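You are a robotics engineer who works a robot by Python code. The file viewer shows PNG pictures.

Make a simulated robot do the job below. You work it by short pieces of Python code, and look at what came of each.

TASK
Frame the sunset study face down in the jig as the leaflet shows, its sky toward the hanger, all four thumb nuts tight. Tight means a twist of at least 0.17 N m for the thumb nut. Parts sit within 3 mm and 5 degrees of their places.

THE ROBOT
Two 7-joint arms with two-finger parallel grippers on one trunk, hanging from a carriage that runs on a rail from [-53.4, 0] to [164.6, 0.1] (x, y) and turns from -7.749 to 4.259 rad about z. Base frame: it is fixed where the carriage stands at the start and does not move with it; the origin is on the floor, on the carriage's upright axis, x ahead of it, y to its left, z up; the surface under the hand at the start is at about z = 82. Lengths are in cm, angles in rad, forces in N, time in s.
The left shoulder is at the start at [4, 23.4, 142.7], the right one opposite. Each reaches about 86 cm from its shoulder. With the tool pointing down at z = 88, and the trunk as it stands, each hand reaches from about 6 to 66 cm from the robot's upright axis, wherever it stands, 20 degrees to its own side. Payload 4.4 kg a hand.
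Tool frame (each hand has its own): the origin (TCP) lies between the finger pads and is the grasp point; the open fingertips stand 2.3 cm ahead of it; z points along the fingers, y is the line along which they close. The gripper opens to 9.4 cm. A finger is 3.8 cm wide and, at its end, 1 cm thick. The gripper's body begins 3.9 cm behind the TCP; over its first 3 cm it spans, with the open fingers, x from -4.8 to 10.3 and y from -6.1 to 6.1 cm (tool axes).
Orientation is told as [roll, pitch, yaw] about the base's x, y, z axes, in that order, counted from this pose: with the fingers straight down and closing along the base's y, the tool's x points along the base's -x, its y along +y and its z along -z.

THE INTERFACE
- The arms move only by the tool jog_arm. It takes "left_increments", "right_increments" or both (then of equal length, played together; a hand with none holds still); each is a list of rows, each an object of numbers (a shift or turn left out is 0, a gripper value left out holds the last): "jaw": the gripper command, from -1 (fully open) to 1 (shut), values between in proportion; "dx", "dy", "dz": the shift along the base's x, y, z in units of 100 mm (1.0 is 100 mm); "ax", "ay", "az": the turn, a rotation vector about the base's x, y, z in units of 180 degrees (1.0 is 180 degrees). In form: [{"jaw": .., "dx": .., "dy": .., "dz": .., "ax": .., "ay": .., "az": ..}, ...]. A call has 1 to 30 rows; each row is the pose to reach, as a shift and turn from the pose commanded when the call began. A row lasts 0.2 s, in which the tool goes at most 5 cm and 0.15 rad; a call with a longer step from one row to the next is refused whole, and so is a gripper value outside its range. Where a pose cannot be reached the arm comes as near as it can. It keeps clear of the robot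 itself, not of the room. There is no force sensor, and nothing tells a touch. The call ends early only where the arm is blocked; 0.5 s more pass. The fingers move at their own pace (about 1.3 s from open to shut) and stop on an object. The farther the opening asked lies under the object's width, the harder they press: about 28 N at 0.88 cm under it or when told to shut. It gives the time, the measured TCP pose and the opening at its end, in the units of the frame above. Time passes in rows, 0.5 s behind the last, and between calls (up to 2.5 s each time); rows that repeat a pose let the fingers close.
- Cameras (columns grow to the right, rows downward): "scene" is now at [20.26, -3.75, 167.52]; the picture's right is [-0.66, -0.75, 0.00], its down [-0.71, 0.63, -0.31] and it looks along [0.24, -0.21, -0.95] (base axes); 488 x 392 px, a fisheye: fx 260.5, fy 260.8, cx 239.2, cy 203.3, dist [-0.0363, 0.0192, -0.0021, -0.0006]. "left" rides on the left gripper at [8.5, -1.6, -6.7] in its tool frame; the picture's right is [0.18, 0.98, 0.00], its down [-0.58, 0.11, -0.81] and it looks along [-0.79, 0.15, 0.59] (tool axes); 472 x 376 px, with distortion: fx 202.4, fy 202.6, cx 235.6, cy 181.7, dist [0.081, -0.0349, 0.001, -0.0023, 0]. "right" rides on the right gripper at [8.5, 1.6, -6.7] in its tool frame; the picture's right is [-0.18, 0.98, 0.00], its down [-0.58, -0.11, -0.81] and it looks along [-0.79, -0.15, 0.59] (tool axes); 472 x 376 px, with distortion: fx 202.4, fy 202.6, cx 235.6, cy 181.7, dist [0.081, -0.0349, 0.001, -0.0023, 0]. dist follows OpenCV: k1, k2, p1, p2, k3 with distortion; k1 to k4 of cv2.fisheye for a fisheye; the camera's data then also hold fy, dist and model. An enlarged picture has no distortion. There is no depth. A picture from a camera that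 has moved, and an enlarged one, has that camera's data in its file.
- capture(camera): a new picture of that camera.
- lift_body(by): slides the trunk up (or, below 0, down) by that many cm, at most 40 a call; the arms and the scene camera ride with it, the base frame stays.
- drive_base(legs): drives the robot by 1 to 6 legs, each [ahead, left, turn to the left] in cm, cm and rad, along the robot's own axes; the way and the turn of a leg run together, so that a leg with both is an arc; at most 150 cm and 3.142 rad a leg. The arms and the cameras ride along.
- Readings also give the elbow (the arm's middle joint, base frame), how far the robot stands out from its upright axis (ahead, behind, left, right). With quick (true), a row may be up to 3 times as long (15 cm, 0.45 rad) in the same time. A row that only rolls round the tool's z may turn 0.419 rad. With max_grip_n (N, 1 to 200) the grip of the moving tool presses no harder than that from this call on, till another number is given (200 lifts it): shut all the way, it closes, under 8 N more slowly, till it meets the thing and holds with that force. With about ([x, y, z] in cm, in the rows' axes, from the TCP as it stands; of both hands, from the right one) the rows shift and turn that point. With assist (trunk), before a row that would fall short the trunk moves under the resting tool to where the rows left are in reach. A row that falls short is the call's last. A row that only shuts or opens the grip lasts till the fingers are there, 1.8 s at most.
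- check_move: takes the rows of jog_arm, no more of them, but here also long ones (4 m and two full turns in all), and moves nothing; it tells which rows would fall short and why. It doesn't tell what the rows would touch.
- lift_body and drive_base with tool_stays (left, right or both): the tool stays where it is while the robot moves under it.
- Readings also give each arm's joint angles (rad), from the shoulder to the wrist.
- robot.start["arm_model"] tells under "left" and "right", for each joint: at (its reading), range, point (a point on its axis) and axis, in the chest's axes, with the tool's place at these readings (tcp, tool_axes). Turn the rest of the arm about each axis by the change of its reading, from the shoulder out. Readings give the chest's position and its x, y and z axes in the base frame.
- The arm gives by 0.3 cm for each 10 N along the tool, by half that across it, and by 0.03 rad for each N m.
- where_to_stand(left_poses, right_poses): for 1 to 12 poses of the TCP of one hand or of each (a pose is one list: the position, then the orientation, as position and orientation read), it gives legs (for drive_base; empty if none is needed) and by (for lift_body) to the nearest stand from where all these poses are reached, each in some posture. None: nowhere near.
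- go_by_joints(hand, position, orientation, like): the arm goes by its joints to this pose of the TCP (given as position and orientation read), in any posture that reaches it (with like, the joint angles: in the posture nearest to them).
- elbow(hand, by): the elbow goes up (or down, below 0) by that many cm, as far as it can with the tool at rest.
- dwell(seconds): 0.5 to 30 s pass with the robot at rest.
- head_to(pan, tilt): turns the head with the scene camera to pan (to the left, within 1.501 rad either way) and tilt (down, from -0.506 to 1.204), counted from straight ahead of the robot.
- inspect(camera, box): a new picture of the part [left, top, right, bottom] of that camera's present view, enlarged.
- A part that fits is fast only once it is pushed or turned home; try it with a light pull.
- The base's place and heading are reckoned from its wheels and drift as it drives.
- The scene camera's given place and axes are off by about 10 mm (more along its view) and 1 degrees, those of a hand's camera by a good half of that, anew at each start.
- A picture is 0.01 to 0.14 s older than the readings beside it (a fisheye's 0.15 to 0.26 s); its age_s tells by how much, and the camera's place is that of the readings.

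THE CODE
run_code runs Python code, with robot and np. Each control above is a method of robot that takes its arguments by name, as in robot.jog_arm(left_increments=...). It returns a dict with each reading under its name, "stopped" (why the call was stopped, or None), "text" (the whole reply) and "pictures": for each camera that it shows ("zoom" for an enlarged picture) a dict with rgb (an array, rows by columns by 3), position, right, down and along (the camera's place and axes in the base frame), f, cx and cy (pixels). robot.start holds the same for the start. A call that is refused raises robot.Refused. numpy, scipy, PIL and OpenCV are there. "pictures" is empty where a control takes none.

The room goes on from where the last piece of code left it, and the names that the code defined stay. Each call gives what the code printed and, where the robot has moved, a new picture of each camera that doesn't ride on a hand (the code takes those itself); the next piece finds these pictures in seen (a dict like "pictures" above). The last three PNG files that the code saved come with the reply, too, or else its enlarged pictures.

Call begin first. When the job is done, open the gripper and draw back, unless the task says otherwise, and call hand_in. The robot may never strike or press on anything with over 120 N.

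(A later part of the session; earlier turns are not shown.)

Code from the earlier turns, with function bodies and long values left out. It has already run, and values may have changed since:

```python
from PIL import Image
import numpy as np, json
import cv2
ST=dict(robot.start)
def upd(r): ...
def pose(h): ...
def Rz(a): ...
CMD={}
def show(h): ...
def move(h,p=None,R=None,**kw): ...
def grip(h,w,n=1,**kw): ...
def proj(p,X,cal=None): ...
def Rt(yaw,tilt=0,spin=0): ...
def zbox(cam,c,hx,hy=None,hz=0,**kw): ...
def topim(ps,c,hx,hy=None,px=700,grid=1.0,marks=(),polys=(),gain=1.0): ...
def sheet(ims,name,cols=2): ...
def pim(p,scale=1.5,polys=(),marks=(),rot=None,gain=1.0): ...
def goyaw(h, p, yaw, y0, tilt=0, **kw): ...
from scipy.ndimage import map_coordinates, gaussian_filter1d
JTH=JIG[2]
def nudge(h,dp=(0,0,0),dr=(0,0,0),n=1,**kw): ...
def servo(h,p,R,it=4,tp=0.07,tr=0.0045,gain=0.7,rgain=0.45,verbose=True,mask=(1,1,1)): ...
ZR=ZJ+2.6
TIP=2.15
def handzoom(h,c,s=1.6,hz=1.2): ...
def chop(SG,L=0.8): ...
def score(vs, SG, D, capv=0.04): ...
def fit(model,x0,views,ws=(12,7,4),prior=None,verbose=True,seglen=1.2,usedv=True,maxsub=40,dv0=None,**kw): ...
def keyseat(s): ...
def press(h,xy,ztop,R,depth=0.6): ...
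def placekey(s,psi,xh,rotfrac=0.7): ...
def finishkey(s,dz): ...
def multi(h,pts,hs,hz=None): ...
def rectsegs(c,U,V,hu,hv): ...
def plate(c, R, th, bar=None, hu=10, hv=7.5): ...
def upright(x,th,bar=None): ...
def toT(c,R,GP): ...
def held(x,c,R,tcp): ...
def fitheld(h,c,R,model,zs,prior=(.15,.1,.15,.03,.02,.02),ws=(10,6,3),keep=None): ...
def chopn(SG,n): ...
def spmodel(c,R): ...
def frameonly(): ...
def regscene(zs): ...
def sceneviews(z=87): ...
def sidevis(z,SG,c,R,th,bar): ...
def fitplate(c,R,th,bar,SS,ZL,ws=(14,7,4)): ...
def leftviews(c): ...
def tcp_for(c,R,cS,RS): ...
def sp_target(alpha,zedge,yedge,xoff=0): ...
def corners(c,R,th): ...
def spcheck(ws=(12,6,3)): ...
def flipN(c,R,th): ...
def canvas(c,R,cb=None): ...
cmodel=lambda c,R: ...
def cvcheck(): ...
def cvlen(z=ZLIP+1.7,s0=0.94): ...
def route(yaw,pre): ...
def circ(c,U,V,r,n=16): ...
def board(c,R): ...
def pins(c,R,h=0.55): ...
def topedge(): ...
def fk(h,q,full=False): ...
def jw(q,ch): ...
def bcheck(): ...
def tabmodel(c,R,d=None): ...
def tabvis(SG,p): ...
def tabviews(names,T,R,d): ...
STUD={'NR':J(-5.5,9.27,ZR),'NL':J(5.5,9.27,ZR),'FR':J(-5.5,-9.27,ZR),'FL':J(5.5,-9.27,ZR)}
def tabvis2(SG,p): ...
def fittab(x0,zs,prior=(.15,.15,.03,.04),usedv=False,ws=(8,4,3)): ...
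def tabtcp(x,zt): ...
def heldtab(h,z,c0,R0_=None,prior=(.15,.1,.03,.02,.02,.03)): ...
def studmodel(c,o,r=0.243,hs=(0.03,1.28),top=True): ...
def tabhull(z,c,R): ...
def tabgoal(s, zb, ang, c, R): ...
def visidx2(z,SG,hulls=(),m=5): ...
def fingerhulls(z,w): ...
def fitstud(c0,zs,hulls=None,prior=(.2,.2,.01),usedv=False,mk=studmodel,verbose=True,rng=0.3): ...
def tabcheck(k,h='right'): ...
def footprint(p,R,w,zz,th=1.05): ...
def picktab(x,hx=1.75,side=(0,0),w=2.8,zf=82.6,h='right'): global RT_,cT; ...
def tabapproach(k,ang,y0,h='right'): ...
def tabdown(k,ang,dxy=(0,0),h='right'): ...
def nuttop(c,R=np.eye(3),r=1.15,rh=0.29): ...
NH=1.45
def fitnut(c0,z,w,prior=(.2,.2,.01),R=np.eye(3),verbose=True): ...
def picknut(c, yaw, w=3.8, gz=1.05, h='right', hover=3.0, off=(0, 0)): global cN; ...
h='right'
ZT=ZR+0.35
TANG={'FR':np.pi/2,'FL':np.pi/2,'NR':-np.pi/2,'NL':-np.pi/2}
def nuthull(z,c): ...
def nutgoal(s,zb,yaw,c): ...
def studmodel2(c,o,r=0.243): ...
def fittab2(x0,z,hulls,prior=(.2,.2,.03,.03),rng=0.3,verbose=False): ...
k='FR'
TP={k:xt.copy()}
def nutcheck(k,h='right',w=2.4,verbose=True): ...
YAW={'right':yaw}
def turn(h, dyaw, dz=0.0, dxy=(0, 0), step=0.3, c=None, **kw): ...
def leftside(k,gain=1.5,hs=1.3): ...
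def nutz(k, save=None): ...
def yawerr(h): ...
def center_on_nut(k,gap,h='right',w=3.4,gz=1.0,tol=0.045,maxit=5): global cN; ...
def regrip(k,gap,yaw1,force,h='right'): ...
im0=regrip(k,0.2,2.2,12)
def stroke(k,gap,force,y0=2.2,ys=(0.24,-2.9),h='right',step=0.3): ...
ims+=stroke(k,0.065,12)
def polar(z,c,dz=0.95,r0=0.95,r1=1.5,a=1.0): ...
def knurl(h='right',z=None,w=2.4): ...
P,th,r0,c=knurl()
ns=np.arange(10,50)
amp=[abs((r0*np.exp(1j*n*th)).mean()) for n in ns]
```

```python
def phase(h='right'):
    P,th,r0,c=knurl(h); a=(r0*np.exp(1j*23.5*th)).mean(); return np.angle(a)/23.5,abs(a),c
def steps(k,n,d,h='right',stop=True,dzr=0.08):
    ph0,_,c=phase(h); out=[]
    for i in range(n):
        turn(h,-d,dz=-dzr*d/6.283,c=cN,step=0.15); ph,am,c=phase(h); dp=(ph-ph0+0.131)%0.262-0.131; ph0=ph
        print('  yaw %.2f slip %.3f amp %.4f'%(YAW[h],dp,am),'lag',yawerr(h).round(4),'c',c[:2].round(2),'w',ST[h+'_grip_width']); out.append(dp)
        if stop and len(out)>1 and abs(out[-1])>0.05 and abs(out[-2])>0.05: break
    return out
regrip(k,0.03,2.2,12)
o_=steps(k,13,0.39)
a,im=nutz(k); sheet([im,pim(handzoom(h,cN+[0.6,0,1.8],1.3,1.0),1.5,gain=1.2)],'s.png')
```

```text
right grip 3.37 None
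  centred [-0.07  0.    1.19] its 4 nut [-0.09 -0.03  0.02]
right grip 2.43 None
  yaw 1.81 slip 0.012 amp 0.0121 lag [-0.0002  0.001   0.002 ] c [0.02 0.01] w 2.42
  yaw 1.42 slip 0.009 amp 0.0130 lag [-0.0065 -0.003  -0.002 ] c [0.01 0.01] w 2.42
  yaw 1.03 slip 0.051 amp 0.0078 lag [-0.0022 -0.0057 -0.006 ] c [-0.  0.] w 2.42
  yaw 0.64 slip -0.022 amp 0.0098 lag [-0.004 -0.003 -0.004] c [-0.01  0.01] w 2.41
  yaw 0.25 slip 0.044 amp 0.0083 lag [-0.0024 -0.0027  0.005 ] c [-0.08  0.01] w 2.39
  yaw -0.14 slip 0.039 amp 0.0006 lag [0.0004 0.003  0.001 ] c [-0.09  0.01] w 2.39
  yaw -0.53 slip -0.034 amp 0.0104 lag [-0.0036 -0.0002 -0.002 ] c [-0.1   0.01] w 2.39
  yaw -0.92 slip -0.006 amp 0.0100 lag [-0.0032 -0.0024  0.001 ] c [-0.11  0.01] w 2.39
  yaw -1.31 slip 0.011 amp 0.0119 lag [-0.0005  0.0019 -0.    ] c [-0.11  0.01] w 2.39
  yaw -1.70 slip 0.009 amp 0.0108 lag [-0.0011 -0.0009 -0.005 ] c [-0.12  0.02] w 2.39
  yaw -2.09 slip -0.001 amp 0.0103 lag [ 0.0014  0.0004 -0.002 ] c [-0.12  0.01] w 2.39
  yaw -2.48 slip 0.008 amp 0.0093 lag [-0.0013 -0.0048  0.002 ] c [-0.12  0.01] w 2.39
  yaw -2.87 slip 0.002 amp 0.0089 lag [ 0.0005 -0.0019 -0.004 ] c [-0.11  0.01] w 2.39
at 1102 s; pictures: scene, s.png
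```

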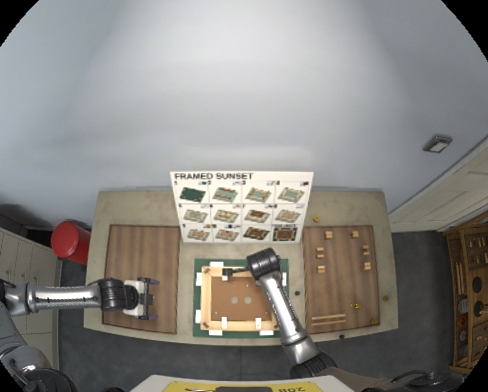

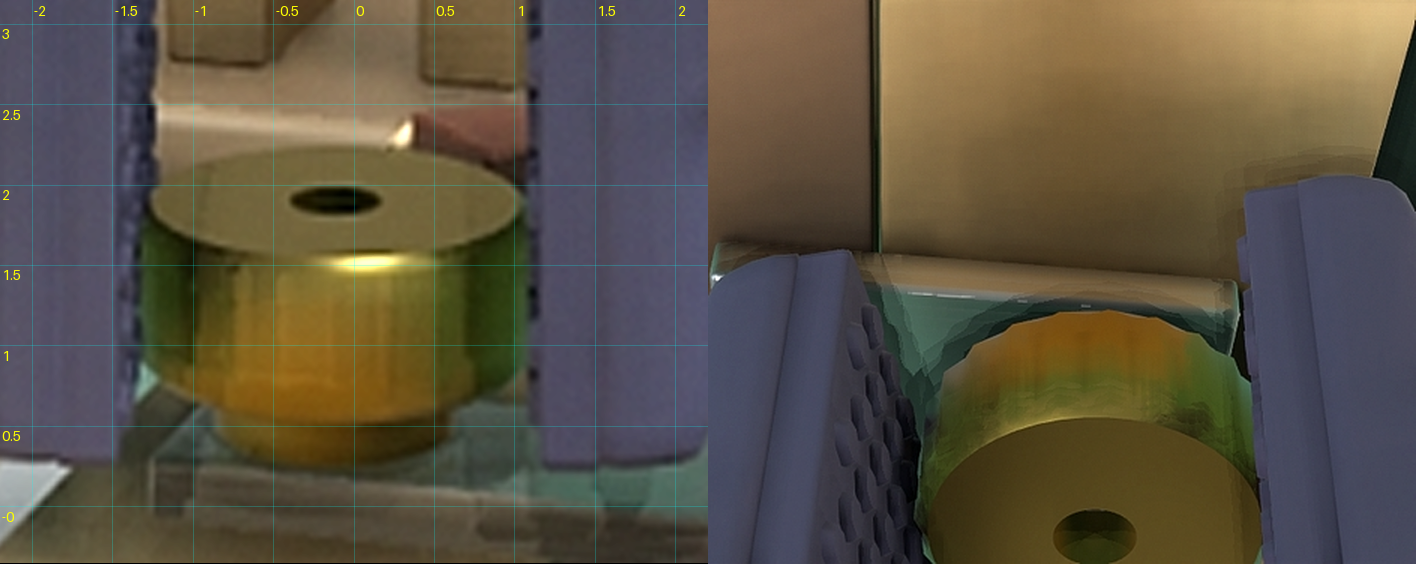

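```python
regrip(k,0.0,2.2,12)
o_=steps(k,13,0.39,dzr=0)
a,im=nutz(k); sheet([im,pim(handzoom(h,cN+[0.6,0,1.8],1.3,1.0),1.5,gain=1.2)],'s.png')
```

```text
right grip 3.38 None
  centred [0.02 0.03 1.28] its 0 nut [-0.21  0.11  0.02]
right grip 2.42 None
  yaw 1.81 slip 0.006 amp 0.0131 lag [-0.0044  0.001   0.001 ] c [0. 0.] w 2.42
  yaw 1.42 slip -0.003 amp 0.0129 lag [-0.0028  0.0014 -0.001 ] c [0. 0.] w 2.42
  yaw 1.03 slip -0.054 amp 0.0147 lag [ 0.0009 -0.0005  0.003 ] c [-0.05  0.01] w 2.43
  yaw 0.64 slip -0.063 amp 0.0082 lag [-0.002 -0.004 -0.001] c [0.05 0.01] w 2.34
at 1112 s; pictures: scene, s.png
```

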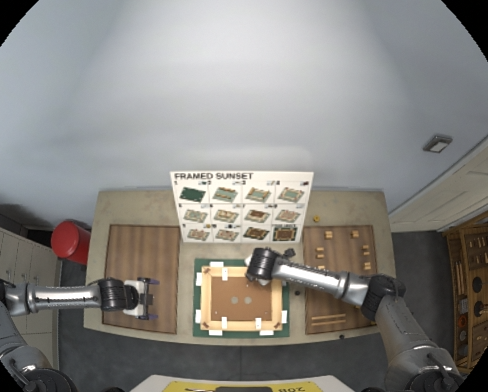

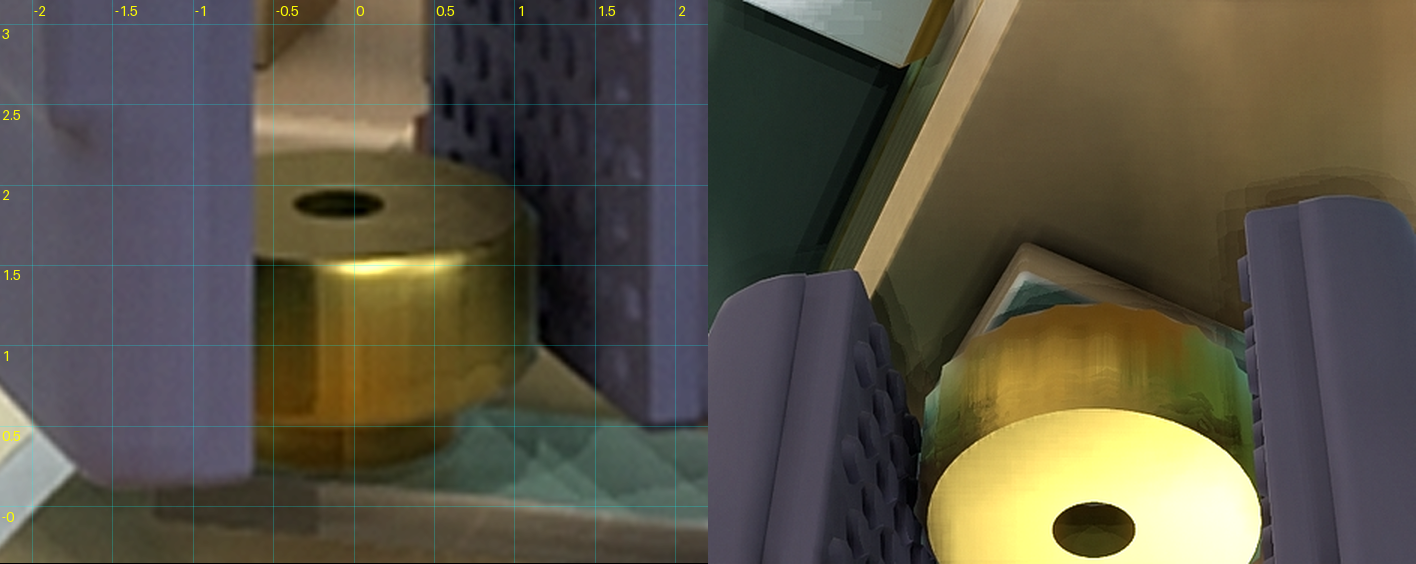

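```python
o_=steps(k,8,0.09,dzr=0,stop=False)
print(ST['right_joint angles'],ST['right_orientation'])
P,th,r0,c=knurl(); Image.fromarray(P).resize((1200,330)).save('s.png')
```

```text
yaw 0.55 slip -0.006 amp 0.0146 lag [-0.0007  0.0031  0.005 ] c [0.04 0.01] w 2.34
  yaw 0.46 slip -0.012 amp 0.0106 lag [-0.0031 -0.0027  0.001 ] c [0.04 0.01] w 2.34
  yaw 0.37 slip -0.048 amp 0.0059 lag [-0.0037 -0.0015  0.004 ] c [0.03 0.01] w 2.34
  yaw 0.28 slip 0.025 amp 0.0095 lag [-0.0033 -0.003  -0.    ] c [0.02 0.01] w 2.34
  yaw 0.19 slip -0.003 amp 0.0084 lag [-0.0012  0.0008  0.007 ] c [0.01 0.01] w 2.34
  yaw 0.10 slip -0.053 amp 0.0054 lag [-0.0034  0.0037  0.004 ] c [-0.08  0.01] w 2.4
  yaw 0.01 slip -0.084 amp 0.0035 lag [-0.004  0.003  0.001] c [-0.07  0.01] w 2.41
  yaw -0.08 slip -0.113 amp 0.0057 lag [-0.0028  0.0032  0.002 ] c [-0.03  0.01] w 2.41
[0.302, 0.339, -1.178, 1.599, 0.408, -1.419, -0.394] [-0.003, 0.003, -0.078]
at 1117 s; pictures: scene, s.png
```

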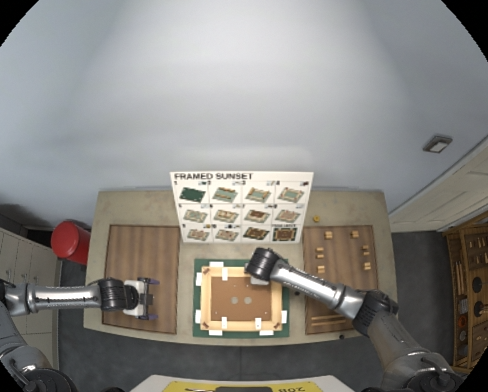

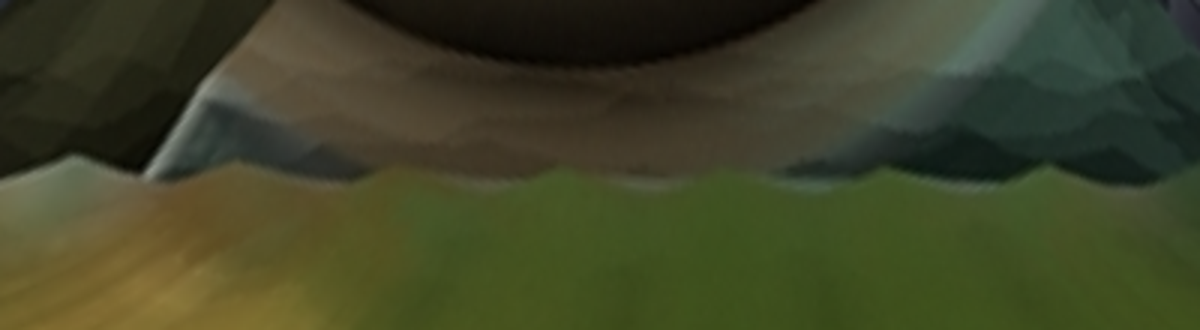

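```python
def knurl2(h='right',z=None,w=2.4):
    z=z or handzoom(h,[0,0,1.6],1.3,0.6); o,Q=z['tcp']
    x,_=fitnut(o+Q@cN,z,w,verbose=False); c=Q.T@(x-o)
    P,th,rr=polar(z,c); f=gaussian_filter1d(P.astype(float),1.0,axis=1)
    g=np.sqrt((gaussian_filter1d(f,1.0,axis=0,order=1)**2).sum(2)); g=np.minimum(g,5.0)
    ok=np.where(np.abs(th)<0.85)[0]; best=(-1,); per=0.2685
    sc={}
    for ph in np.arange(0,per,0.005):
        u=np.abs(((th[ok]-ph)/per+0.5)%1-0.5)*2; prof=(1-u)**1.6*(4.5+5*th[ok]**2)
        sc[ph]=max(map_coordinates(g,[j0-prof+sl*th[ok],ok],order=1).mean() for j0 in np.arange(54,68,1.0) for sl in (-1.5,0,1.5))
    ph=max(sc,key=sc.get); return ph,sc[ph]-np.mean(list(sc.values())),c,P
def steps(k,n,d,h='right',dzr=0.0,verbose=True,ph=True):
    if ph: ph0,_,c,_=knurl2(h)
    out=[]
    for i in range(n):
        turn(h,-d,dz=-dzr*d/6.283,c=cN,step=0.15); dp=0;am=0
        if ph: p1,am,c,P=knurl2(h); dp=(ph0-p1+0.07)%0.2685-0.07; ph0=p1
        out.append([dp,yawerr(h)[2],ST[h+'_grip_width'],am])
    out=np.array(out)
    if verbose:
        print('  yaw %.2f'%YAW[h],'slip',out[:,0].round(2),'q',out[:,3].round(1)); print('     lag(mrad)',(out[:,1]*1000).round(0),'mean',(out[:,1].mean()*1000).round(1),'w',out[:,2], 'c',c[:2].round(2) if ph else '')
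    return out
o12=steps(k,8,0.08)
grip(h,3.4); oo=steps(k,8,0.08,ph=False)
center_on_nut(k,0); grip(h,0,n=1,max_grip_n=20); upd(robot.dwell(seconds=0.5))
o20=steps(k,12,0.08)
pim(handzoom(h,cN+[0.6,0,1.8],1.8,1.0),1.5,gain=1.2).save('s.png')
```

```text
yaw -0.72 slip [0.08 0.08 0.06 0.03 0.01 0.04 0.06 0.08] q [0.9 0.9 0.8 0.9 0.8 0.9 0.8 0.9]
     lag(mrad) [ 2.  3.  1.  6. -0.  3.  2.  4.] mean 2.6 w [2.37 2.4  2.36 2.36 2.36 2.39 2.42 2.43] c [-0.12  0.01]
right grip 3.41 None
  yaw -1.36 slip [0. 0. 0. 0. 0. 0. 0. 0.] q [0. 0. 0. 0. 0. 0. 0. 0.]
     lag(mrad) [ 0. -1.  5. -2. -2. -0. -3.  2.] mean -0.1 w [3.41 3.41 3.41 3.41 3.41 3.41 3.41 3.41] c 
  centred [-0.14  0.01  1.22] its 4 nut [-0.05 -0.06  0.01]
right grip 2.37 None
  yaw -2.32 slip [ 0.07  0.08  0.02  0.02 -0.01  0.01  0.01  0.01  0.01  0.01  0.02  0.04] q [0.7 0.7 0.7 0.7 0.7 0.6 0.6 0.6 0.6 0.5 0.5 0.5]
     lag(mrad) [ 3.  1.  1.  4.  5.  1. 11.  7.  2.  4.  4.  2.] mean 3.7 w [2.37 2.35 2.35 2.35 2.35 2.35 2.35 2.37 2.37 2.37 2.38 2.4 ] c [-0.12  0.  ]
at 1138 s; pictures: scene, s.png
```

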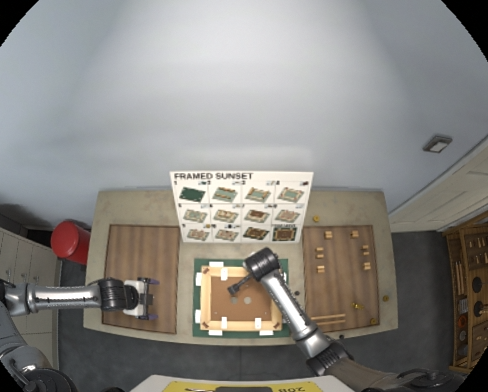

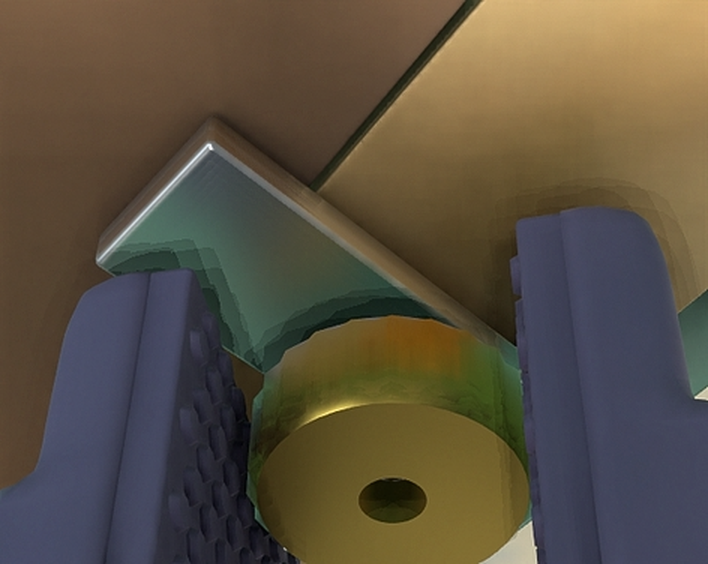

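```python
regrip(k,0.0,0.6,200)
o28=steps(k,12,0.1)
o28b=steps(k,12,0.1)
pim(handzoom(h,cN+[0.6,0,1.8],1.8,1.0),1.5,gain=1.2).save('s.png')
```

```text
right grip 3.36 None
  centred [0.05 0.03 1.2 ] its 3 nut [ 0.1  -0.02 -0.02]
right grip 2.41 None
  yaw -0.60 slip [ 0.09  0.1   0.07  0.    0.02 -0.01  0.01  0.    0.01  0.01  0.1   0.1 ] q [0.9 0.8 0.8 0.8 0.8 0.8 0.9 0.8 0.9 0.8 0.8 1. ]
     lag(mrad) [-1.  9.  5.  7.  7.  4. 11.  5. 11.  7.  2.  8.] mean 6.3 w [2.37 2.33 2.33 2.33 2.34 2.34 2.34 2.34 2.34 2.34 2.36 2.36] c [0.1  0.02]
  yaw -1.80 slip [0.1  0.1  0.09 0.04 0.07 0.09 0.1  0.1  0.11 0.08 0.08 0.1 ] q [0.7 0.9 0.9 0.9 0.9 0.8 0.8 0.9 0.7 0.7 0.7 0.7]
     lag(mrad) [ 2.  7.  6.  6.  4.  5.  4.  1.  2.  8. 10.  2.] mean 4.8 w [2.34 2.33 2.34 2.35 2.4  2.41 2.41 2.38 2.33 2.33 2.36 2.37] c [0.01 0.02]
at 1157 s; pictures: scene, s.png
```

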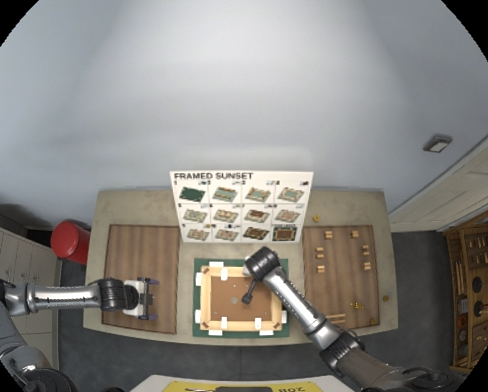

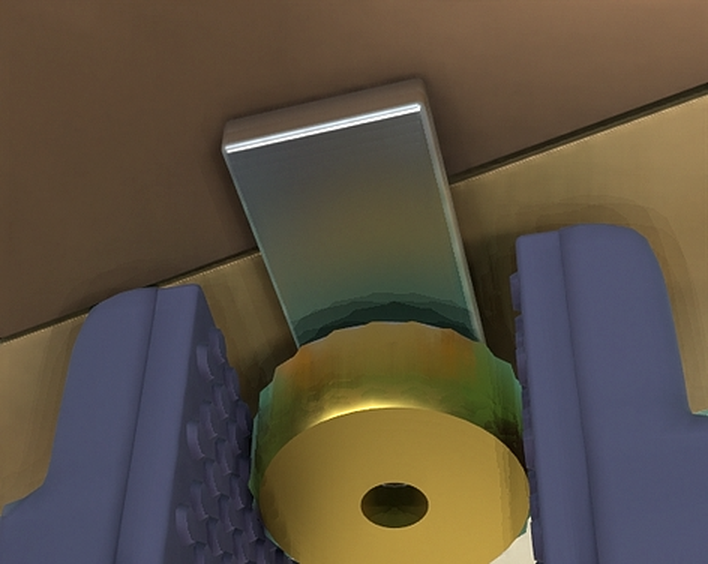

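```python
o28c=steps(k,11,0.1)
regrip(k,0.0,1.0,200)
turn(h,-2.0,c=cN,step=0.15)
o28d=steps(k,12,0.1)
def leavenut(k,h='right'):
    grip(h,4.2,n=1); nudge(h,[0,0,3.5],n=4)
    y=-TANG[k]; turn(h,y-YAW[h],step=0.4); upd(robot.dwell(seconds=0.5))
    z=zbox(h,STUD[k]+Rz(TANG[k])@[1,0,0.6],2.3,2.3,0.8)
    o,Q=z['tcp']; HH=[nuthull(z,Q.T@(np.r_[STUD[k][:2],ZT+NH]-o))]+fingerhulls(z,4.2)
    xt,S=fittab2(TP[k],z,HH,prior=(.2,.2,.01,.1),verbose=True); print('tab angle deg',np.degrees(xt[3]-TANG[k]-JTH).round(1))
    return pim(z,1.5,polys=S,gain=1.2)
im=leavenut(k); a,im2=nutz(k); sheet([im,im2],'s.png')
```

```text
yaw -2.90 slip [0.1  0.11 0.08 0.09 0.09 0.1  0.09 0.11 0.1  0.08 0.1 ] q [0.6 0.6 0.6 0.6 0.6 0.6 0.5 0.6 0.6 0.6 0.6]
     lag(mrad) [5. 2. 7. 7. 7. 5. 3. 3. 5. 2. 6.] mean 4.7 w [2.37 2.35 2.35 2.32 2.39 2.39 2.38 2.35 2.32 2.31 2.36] c [0.11 0.03]
right grip 3.36 None
  centred [-0.01 -0.01  1.26] its 1 nut [ 0.   -0.02 -0.  ]
right grip 2.32 None
  yaw -2.20 slip [0.1  0.09 0.08 0.1  0.1  0.1  0.11 0.08 0.11 0.09 0.08 0.11] q [1.  0.9 1.  1.1 0.9 0.8 0.7 0.8 0.6 0.7 0.6 0.7]
     lag(mrad) [-1.  8. 11.  7.  4.  3.  5.  8.  7.  2.  7. -3.] mean 4.8 w [2.33 2.33 2.35 2.37 2.38 2.38 2.34 2.35 2.36 2.36 2.36 2.33] c [0.03 0.01]
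right grip 4.22 None
fit n 5 med 0.56 p90 1.34 [ 50.295 -31.606  86.88    1.537]
tab angle deg -2.1
at 1184 s; pictures: scene, s.png
```

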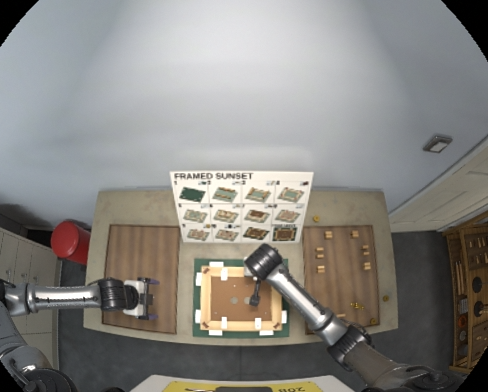

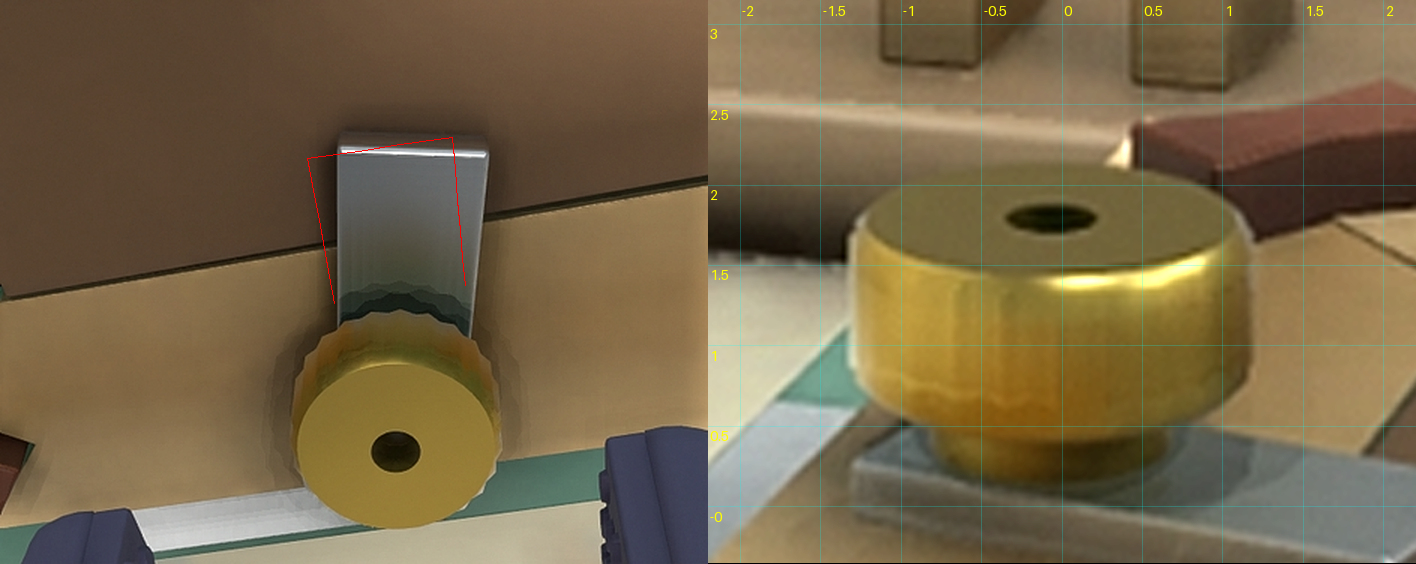

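```python
def tabangle(k,z,w=4.2,verbose=True):
    o,Q=z['tcp']
    xn,_=fitnut(np.r_[STUD[k][:2],ZT+NH],z,w,verbose=False)
    HH=[np.concatenate([circ(xn-[0,0,d],np.array([1.,0,0]),np.array([0,1.,0]),r,24)[:,0] for d,r in ((0,1.25),(1.05,1.25),(NH,0.76))])]+fingerhulls(z,w)
    m=lambda x:chop(tabmodel(x[:3],Rz(x[3]))[:4],0.32); best=(-1,)
    g=np.arange(-0.12,0.121,0.03); D_=np.array([[a,b,0] for a in g for b in g])
    for da in np.arange(-0.5,0.3,0.015):
        x0=np.r_[xn[:2],ZT,TANG[k]+da]; SG=m(x0); vs=[(z,visidx2(z,SG,HH,m=10))]
        sc=score(vs,SG,D_)
        if sc.max()>best[0]: best=(sc.max(),x0+np.r_[D_[np.argmax(sc)],0])
    x0=best[1]; vs=[(z,visidx2(z,m(x0),HH,m=8))]
    x=fit(m,x0,vs,ws=(5,3),prior=(.1,.1,.02,.05),usedv=False,seglen=0.35,verbose=False,thr=1.5)
    if verbose: print(k,'tab deg',np.degrees(x[3]-TANG[k]-JTH).round(1),'hole-nut',(x[:2]-xn[:2]).round(2),'nut',xn.round(2))
    return x,pim(z,1.5,polys=m(x)[vs[0][1]],gain=1.2)
z=zbox(h,STUD[k]+Rz(TANG[k])@[1,0,0.6],2.3,2.3,0.8)
x,im=tabangle(k,z); 
sheet([im,topim([z],np.r_[STUD[k][:2]+[0,1],ZT],3,px=564,grid=0.5)],'s.png')
```

```text
FR tab deg -11.9 hole-nut [ 0.02 -0.1 ] nut [ 50.1  -31.57  88.33]
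at 1184 s; pictures: s.png
```

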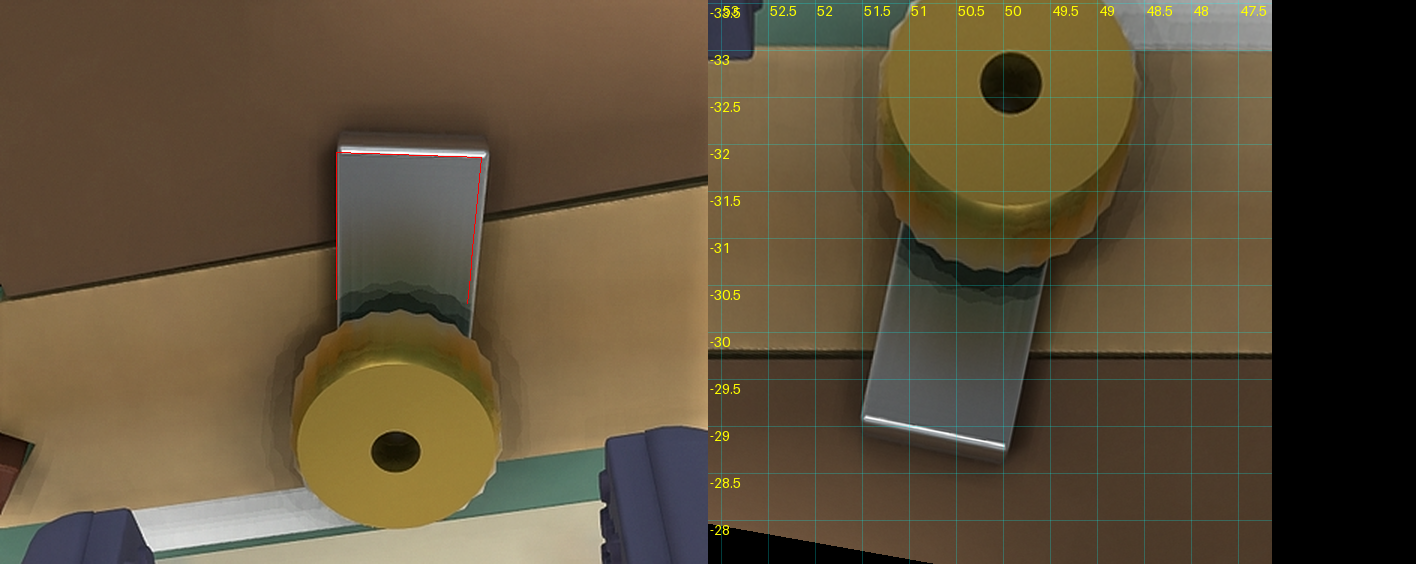

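```python
def phaseW(k,z,w=4.2):
    o,Q=z['tcp']; x,_=fitnut(np.r_[STUD[k][:2],ZT+NH],z,w,verbose=False); c=Q.T@(x-o)
    P,th,rr=polar(z,c); f=gaussian_filter1d(P.astype(float),1.0,axis=1)
    g=np.sqrt((gaussian_filter1d(f,1.0,axis=0,order=1)**2).sum(2)); g=np.minimum(g,5.0)
    ok=np.where(np.abs(th)<0.85)[0]; per=0.265; sc={}
    for ph in np.arange(0,per,0.004):
        u=np.abs(((th[ok]-ph)/per+0.5)%1-0.5)*2; prof=(1-u)**1.6*(5.5+4*th[ok]**2)
        sc[ph]=max(map_coordinates(g,[j0-prof+sl*th[ok],ok],order=1).mean() for j0 in np.arange(52,70,1.0) for sl in (-1.5,0,1.5))
    ph=max(sc,key=sc.get); a=(np.arctan2(Q[1,0],Q[0,0])-ph)%(np.pi/12)
    print('nut phase deg',np.degrees(a).round(1),'q',round(sc[ph]-np.mean(list(sc.values())),2)); return a,P
a0,P0=phaseW(k,z)
zb=z
def straddle(k,xt,w=3.0,h='right',dist=3.45):
    ang=TANG[k]+JTH; y=-TANG[k]+JTH; R=Rt(y); d=Rz(ang)[:,0]; n=Rz(ang)[:,1]
    p=np.r_[(STUD[k]+dist*d)[:2],ZR+TIP+0.07]
    off=np.sin(xt[3]-ang)*2.77*0.4
    grip(h,w,n=1); move(h,p+off*n+[0,0,3.0],R,verbose=False); servo(h,p+off*n+[0,0,2.2],R,verbose=False)
    return p,R,n,off
STUD[k]=np.r_[50.05,-31.59,ZR]
p,R,n_,off=straddle(k,x); show(h)
z=zbox(h,STUD[k]+Rz(TANG[k])@[1.5,0,0.6],2.3,2.6,0.8)
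sheet([pim(z,1.5,gain=1.2,polys=footprint(pose(h)[0],R,3.0,ZR+0.2)),Image.fromarray(P0).resize((708,200))],'s.png')
```

```text
nut phase deg 2.8 q 0.87
right grip 3.04 None
right p [ 50.39 -28.22  90.98] o [-0.005 -0.001 -1.561] w 3.04 q [-0.03  0.18 -0.78  1.71  0.1  -1.57  0.78] t 1187.2
at 1187 s; pictures: scene, s.png
```

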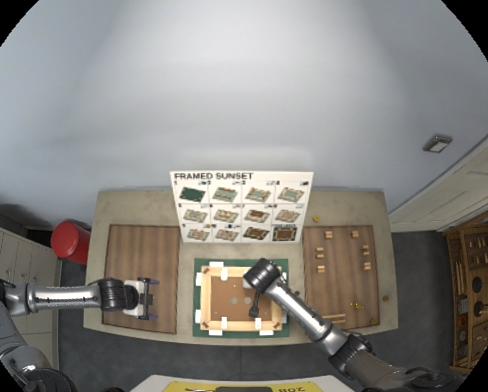

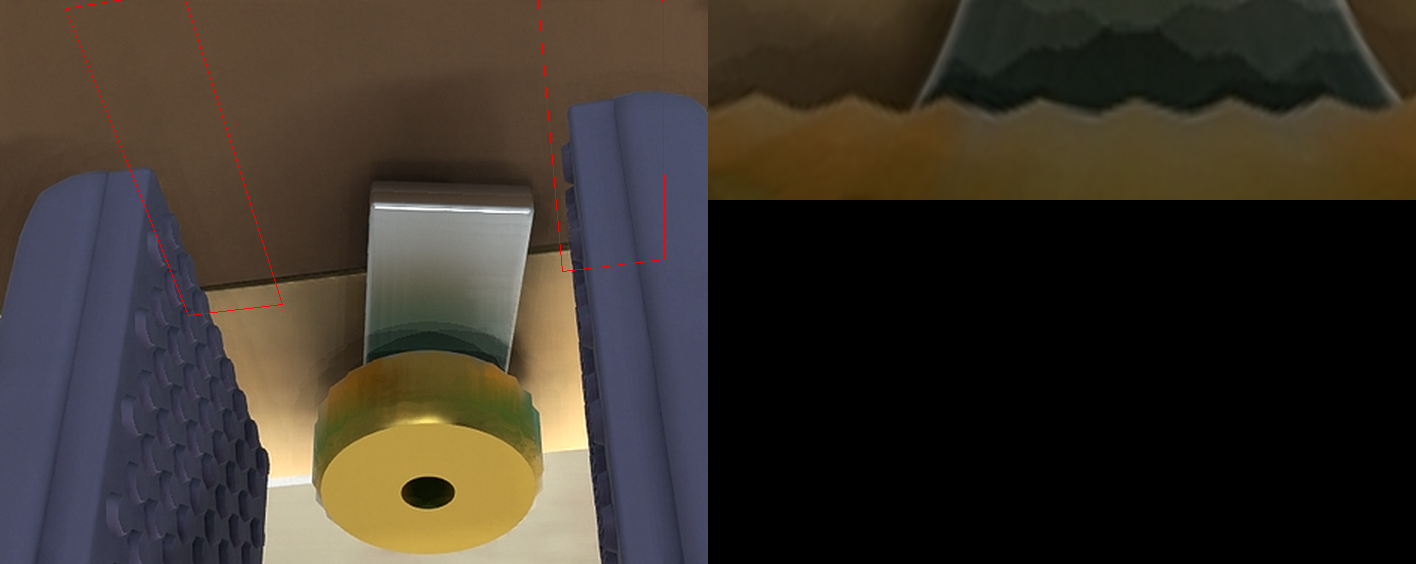

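```python
nudge(h,[0,0,-1.7],n=3); nudge(h,p+off*n_-pose(h)[0],n=2); show(h)
nudge(h,np.r_[(p-pose(h)[0])[:2],0],n=1); show(h)
ims=[]
z=zbox(h,STUD[k]+Rz(TANG[k])@[1.5,0,0.6],2.0,2.0,0.8); x,im=tabangle(k,z,3.0); ims.append(im)
grip(h,0,n=1,max_grip_n=14); upd(robot.dwell(seconds=0.5)); show(h)
z=zbox(h,STUD[k]+Rz(TANG[k])@[1.5,0,0.6],2.0,2.0,0.8); ims.append(pim(z,1.5,gain=1.2))
sheet(ims,'s.png')
```

```text
right p [ 50.25 -28.32  88.64] o [ 0.002 -0.001 -1.57 ] w 3.04 q [-0.03  0.17 -0.78  1.64  0.1  -1.49  0.78] t 1189.0
right p [ 50.06 -28.06  88.68] o [ 0.004  0.    -1.57 ] w 3.04 q [-0.04  0.18 -0.78  1.64  0.1  -1.49  0.78] t 1189.5
FR tab deg -9.9 hole-nut [ 0.1  -0.18] nut [ 50.17 -31.35  88.32]
right grip 1.71 None
right p [ 50.47 -28.01  88.68] o [ 0.01   0.004 -1.569] w 1.68 q [-0.04  0.18 -0.78  1.64  0.11 -1.49  0.77] t 1191.4
at 1191 s; pictures: scene, s.png
```

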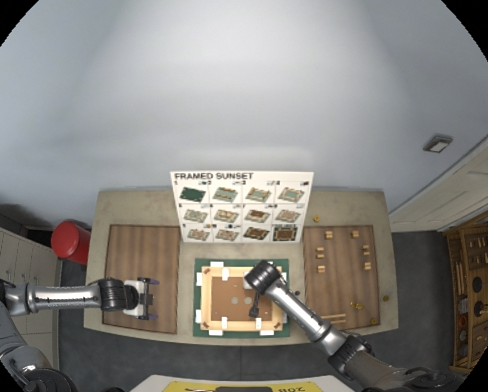

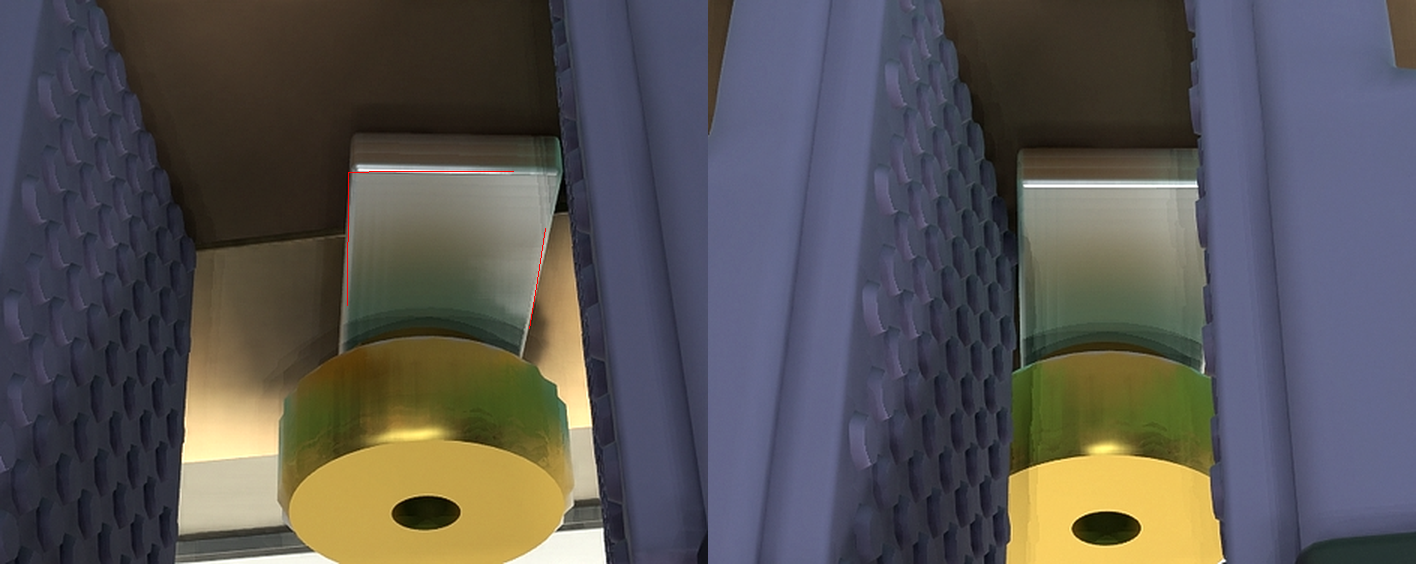

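```python
def hovercheck(k,h='right',ph=True):
    y=-TANG[k]; p=np.r_[STUD[k][:2],ZT+NH+1.15+3.5]
    move(h,np.r_[CMD[h][0][:2],p[2]],verbose=False,step=1.0); grip(h,4.2,n=1)
    goyaw(h,p,y,YAW[h],verbose=False,rstep=0.15); YAW[h]=y; upd(robot.dwell(seconds=0.5))
    z=zbox(h,STUD[k]+Rz(TANG[k])@[1,0,0.6],2.3,2.3,0.8)
    x,im=tabangle(k,z)
    if ph: phaseW(k,z)
    return x,im
grip(h,3.0,n=1)
x,im=hovercheck(k); im.save('s.png')
```

```text
right grip 3.02 None
right grip 4.19 None
FR tab deg -10.7 hole-nut [ 0.02 -0.1 ] nut [ 49.97 -31.55  88.33]
nut phase deg 3.9 q 0.83
at 1195 s; pictures: scene, s.png
```

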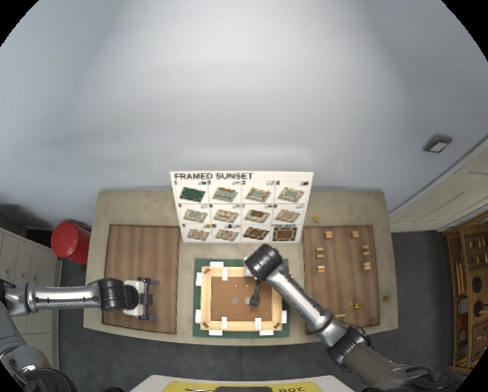

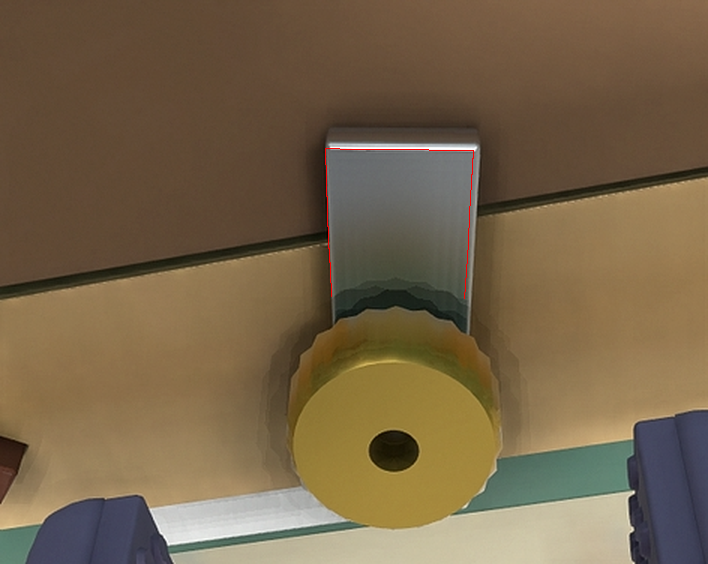

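```python
def ontonut(k,yaw,gap,force=200,h='right'):
    grip(h,3.4,n=1); turn(h,yaw-YAW[h],step=0.4)
    p=np.r_[STUD[k][:2],ZT+NH+gap+1.15]
    move(h,p+[0,0,1.3],step=1.0,verbose=False); nudge(h,p-pose(h)[0],n=3)
    im=center_on_nut(k,gap,h); grip(h,0,n=1,max_grip_n=force); upd(robot.dwell(seconds=0.5)); return im
ontonut(k,-2.2,0)
ph0,_,c,_=knurl2(h)
for i in range(8):
    turn(h,0.1,c=cN); p1,am,c,P=knurl2(h); print('slip %.3f lag %.0f'%((p1-ph0+0.07)%0.2685-0.07,yawerr(h)[2]*1000),ST['right_grip_width']); ph0=p1
turn(h,2.9,dz=0.04,c=cN,step=0.2); print(yawerr(h))
grip(h,3.4,n=1); x,im=hovercheck(k); a,im2=nutz(k); print(a); sheet([im,im2],'s.png')
```

```text
right grip 3.39 None
  centred [-0.04 -0.01  1.11] its 1 nut [-0.08  0.1  -0.02]
right grip 2.33 None
slip 0.085 lag -11 2.35
slip 0.099 lag -5 2.36
slip 0.100 lag -3 2.36
slip 0.090 lag -4 2.31
slip 0.084 lag -10 2.31
slip 0.100 lag -8 2.4
slip 0.090 lag -6 2.4
slip 0.093 lag -4 2.4
[-0.00313128 -0.00178748  0.003003  ]
right grip 3.4 None
right grip 4.2 None
FR tab deg -9.5 hole-nut [ 0.03 -0.06] nut [ 50.03 -31.57  88.33]
nut phase deg 12.6 q 0.89
[-0.08  1.82 47.33]
at 1218 s; pictures: scene, s.png
```

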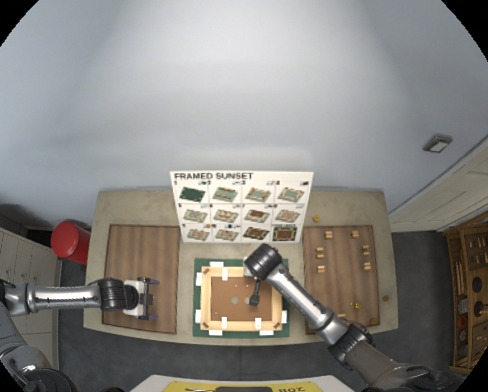

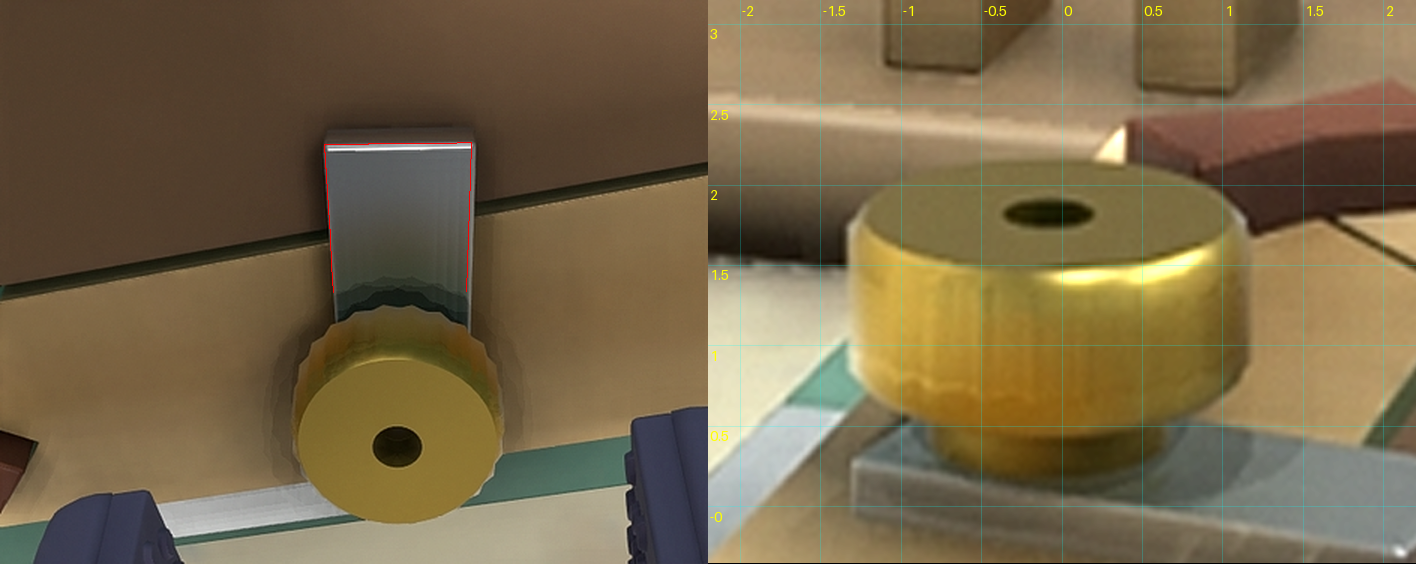

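```python
ontonut(k,-2.2,0.02)
ph0,_,c,_=knurl2(h)
for i in range(8):
    turn(h,0.1,c=cN); p1,am,c,P=knurl2(h); print('slip %.3f lag %.0f'%((p1-ph0+0.07)%0.2685-0.07,yawerr(h)[2]*1000),ST['right_grip_width']); ph0=p1
```

```text
right grip 3.41 None
  centred [ 0.05 -0.01  1.15] its 1 nut [ 0.03 -0.03 -0.  ]
right grip 2.33 None
slip 0.099 lag -9 2.3
slip 0.085 lag -14 2.32
slip 0.080 lag -14 2.38
slip 0.099 lag -6 2.38
slip 0.105 lag -4 2.36
slip 0.090 lag -8 2.35
slip 0.093 lag -5 2.36
slip 0.085 lag 1 2.39
at 1229 s; pictures: scene, 2392_zoom.png, 2395_zoom.png, 2398_zoom.png
```

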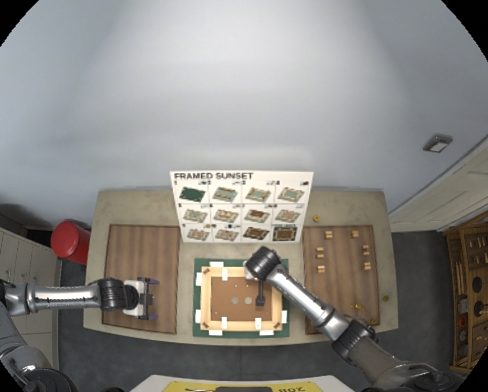

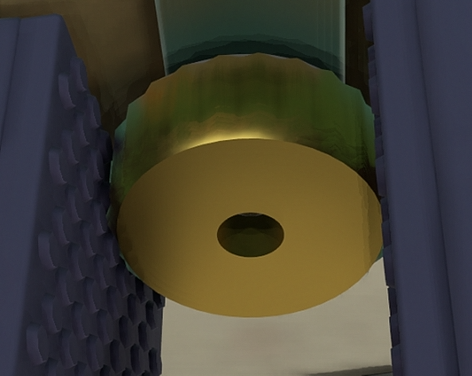

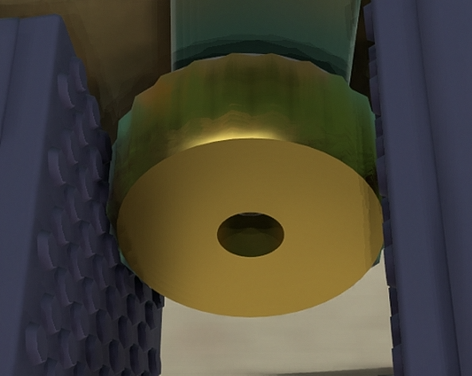

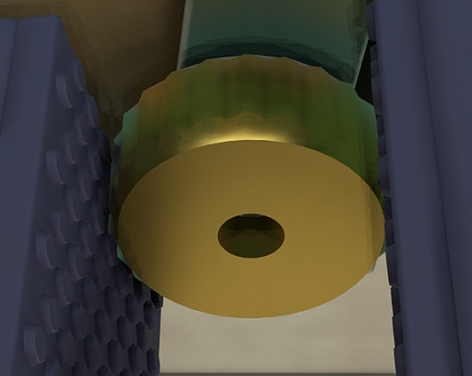

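```python
def sliptest(n,d,h='right'):
    ph0,_,c,_=knurl2(h); out=[]
    for i in range(n):
        turn(h,d,c=cN); p1,am,c,P=knurl2(h); out.append([(np.sign(d)*(p1-ph0)+0.07)%0.2685-0.07,yawerr(h)[2]*1000,ST[h+'_grip_width']]); ph0=p1
    out=np.array(out); print('yaw %.2f slip'%YAW[h],out[:,0].round(2),'lag',out[:,1].round(0),'w',out[:,2],'c',c.round(2)); return out
turn(h,2.8,dz=0.0,c=None,step=0.4); print(yawerr(h).round(4))
o_=sliptest(6,0.1)
pim(handzoom(h,cN+[0.6,0,1.8],1.8,1.0),1.5,gain=1.2).save('s.png')
```

```text
[ 0.0006 -0.0021 -0.    ]
yaw 2.00 slip [-0.01  0.01 -0.01  0.01 -0.01  0.  ] lag [-2.  2. -2.  2. -7. -1.] w [2.34 2.34 2.34 2.34 2.34 2.34] c [0.27 0.03 1.16]
at 1233 s; pictures: scene, s.png
```

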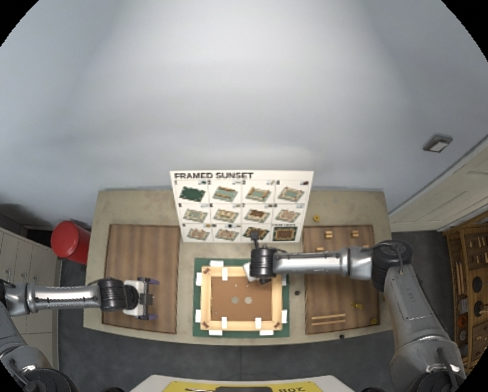

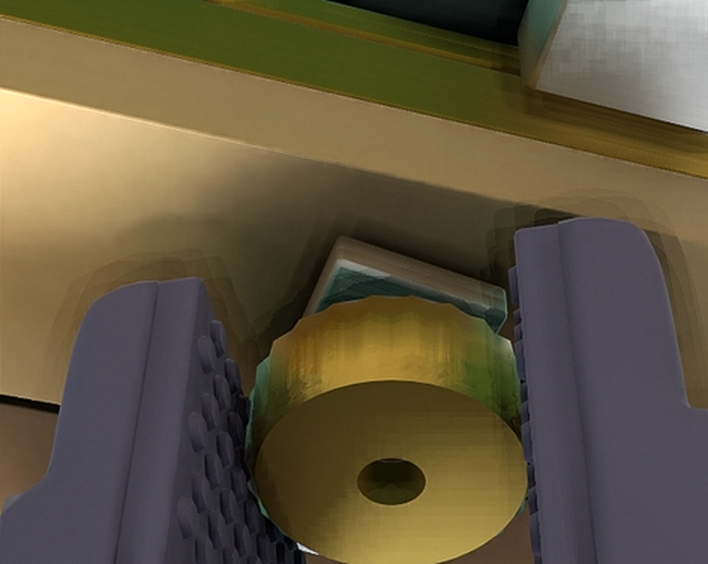

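```python
grip(h,3.4,n=1); x,im=hovercheck(k); a,im2=nutz(k); print(a); sheet([im,im2],'s.png')
```

```text
right grip 3.43 None
right grip 4.28 None
FR tab deg -7.7 hole-nut [ 0.03 -0.06] nut [ 50.1  -31.52  88.33]
nut phase deg 8.2 q 0.84
[ 0.06  2.   41.62]
at 1243 s; pictures: scene, s.png
```

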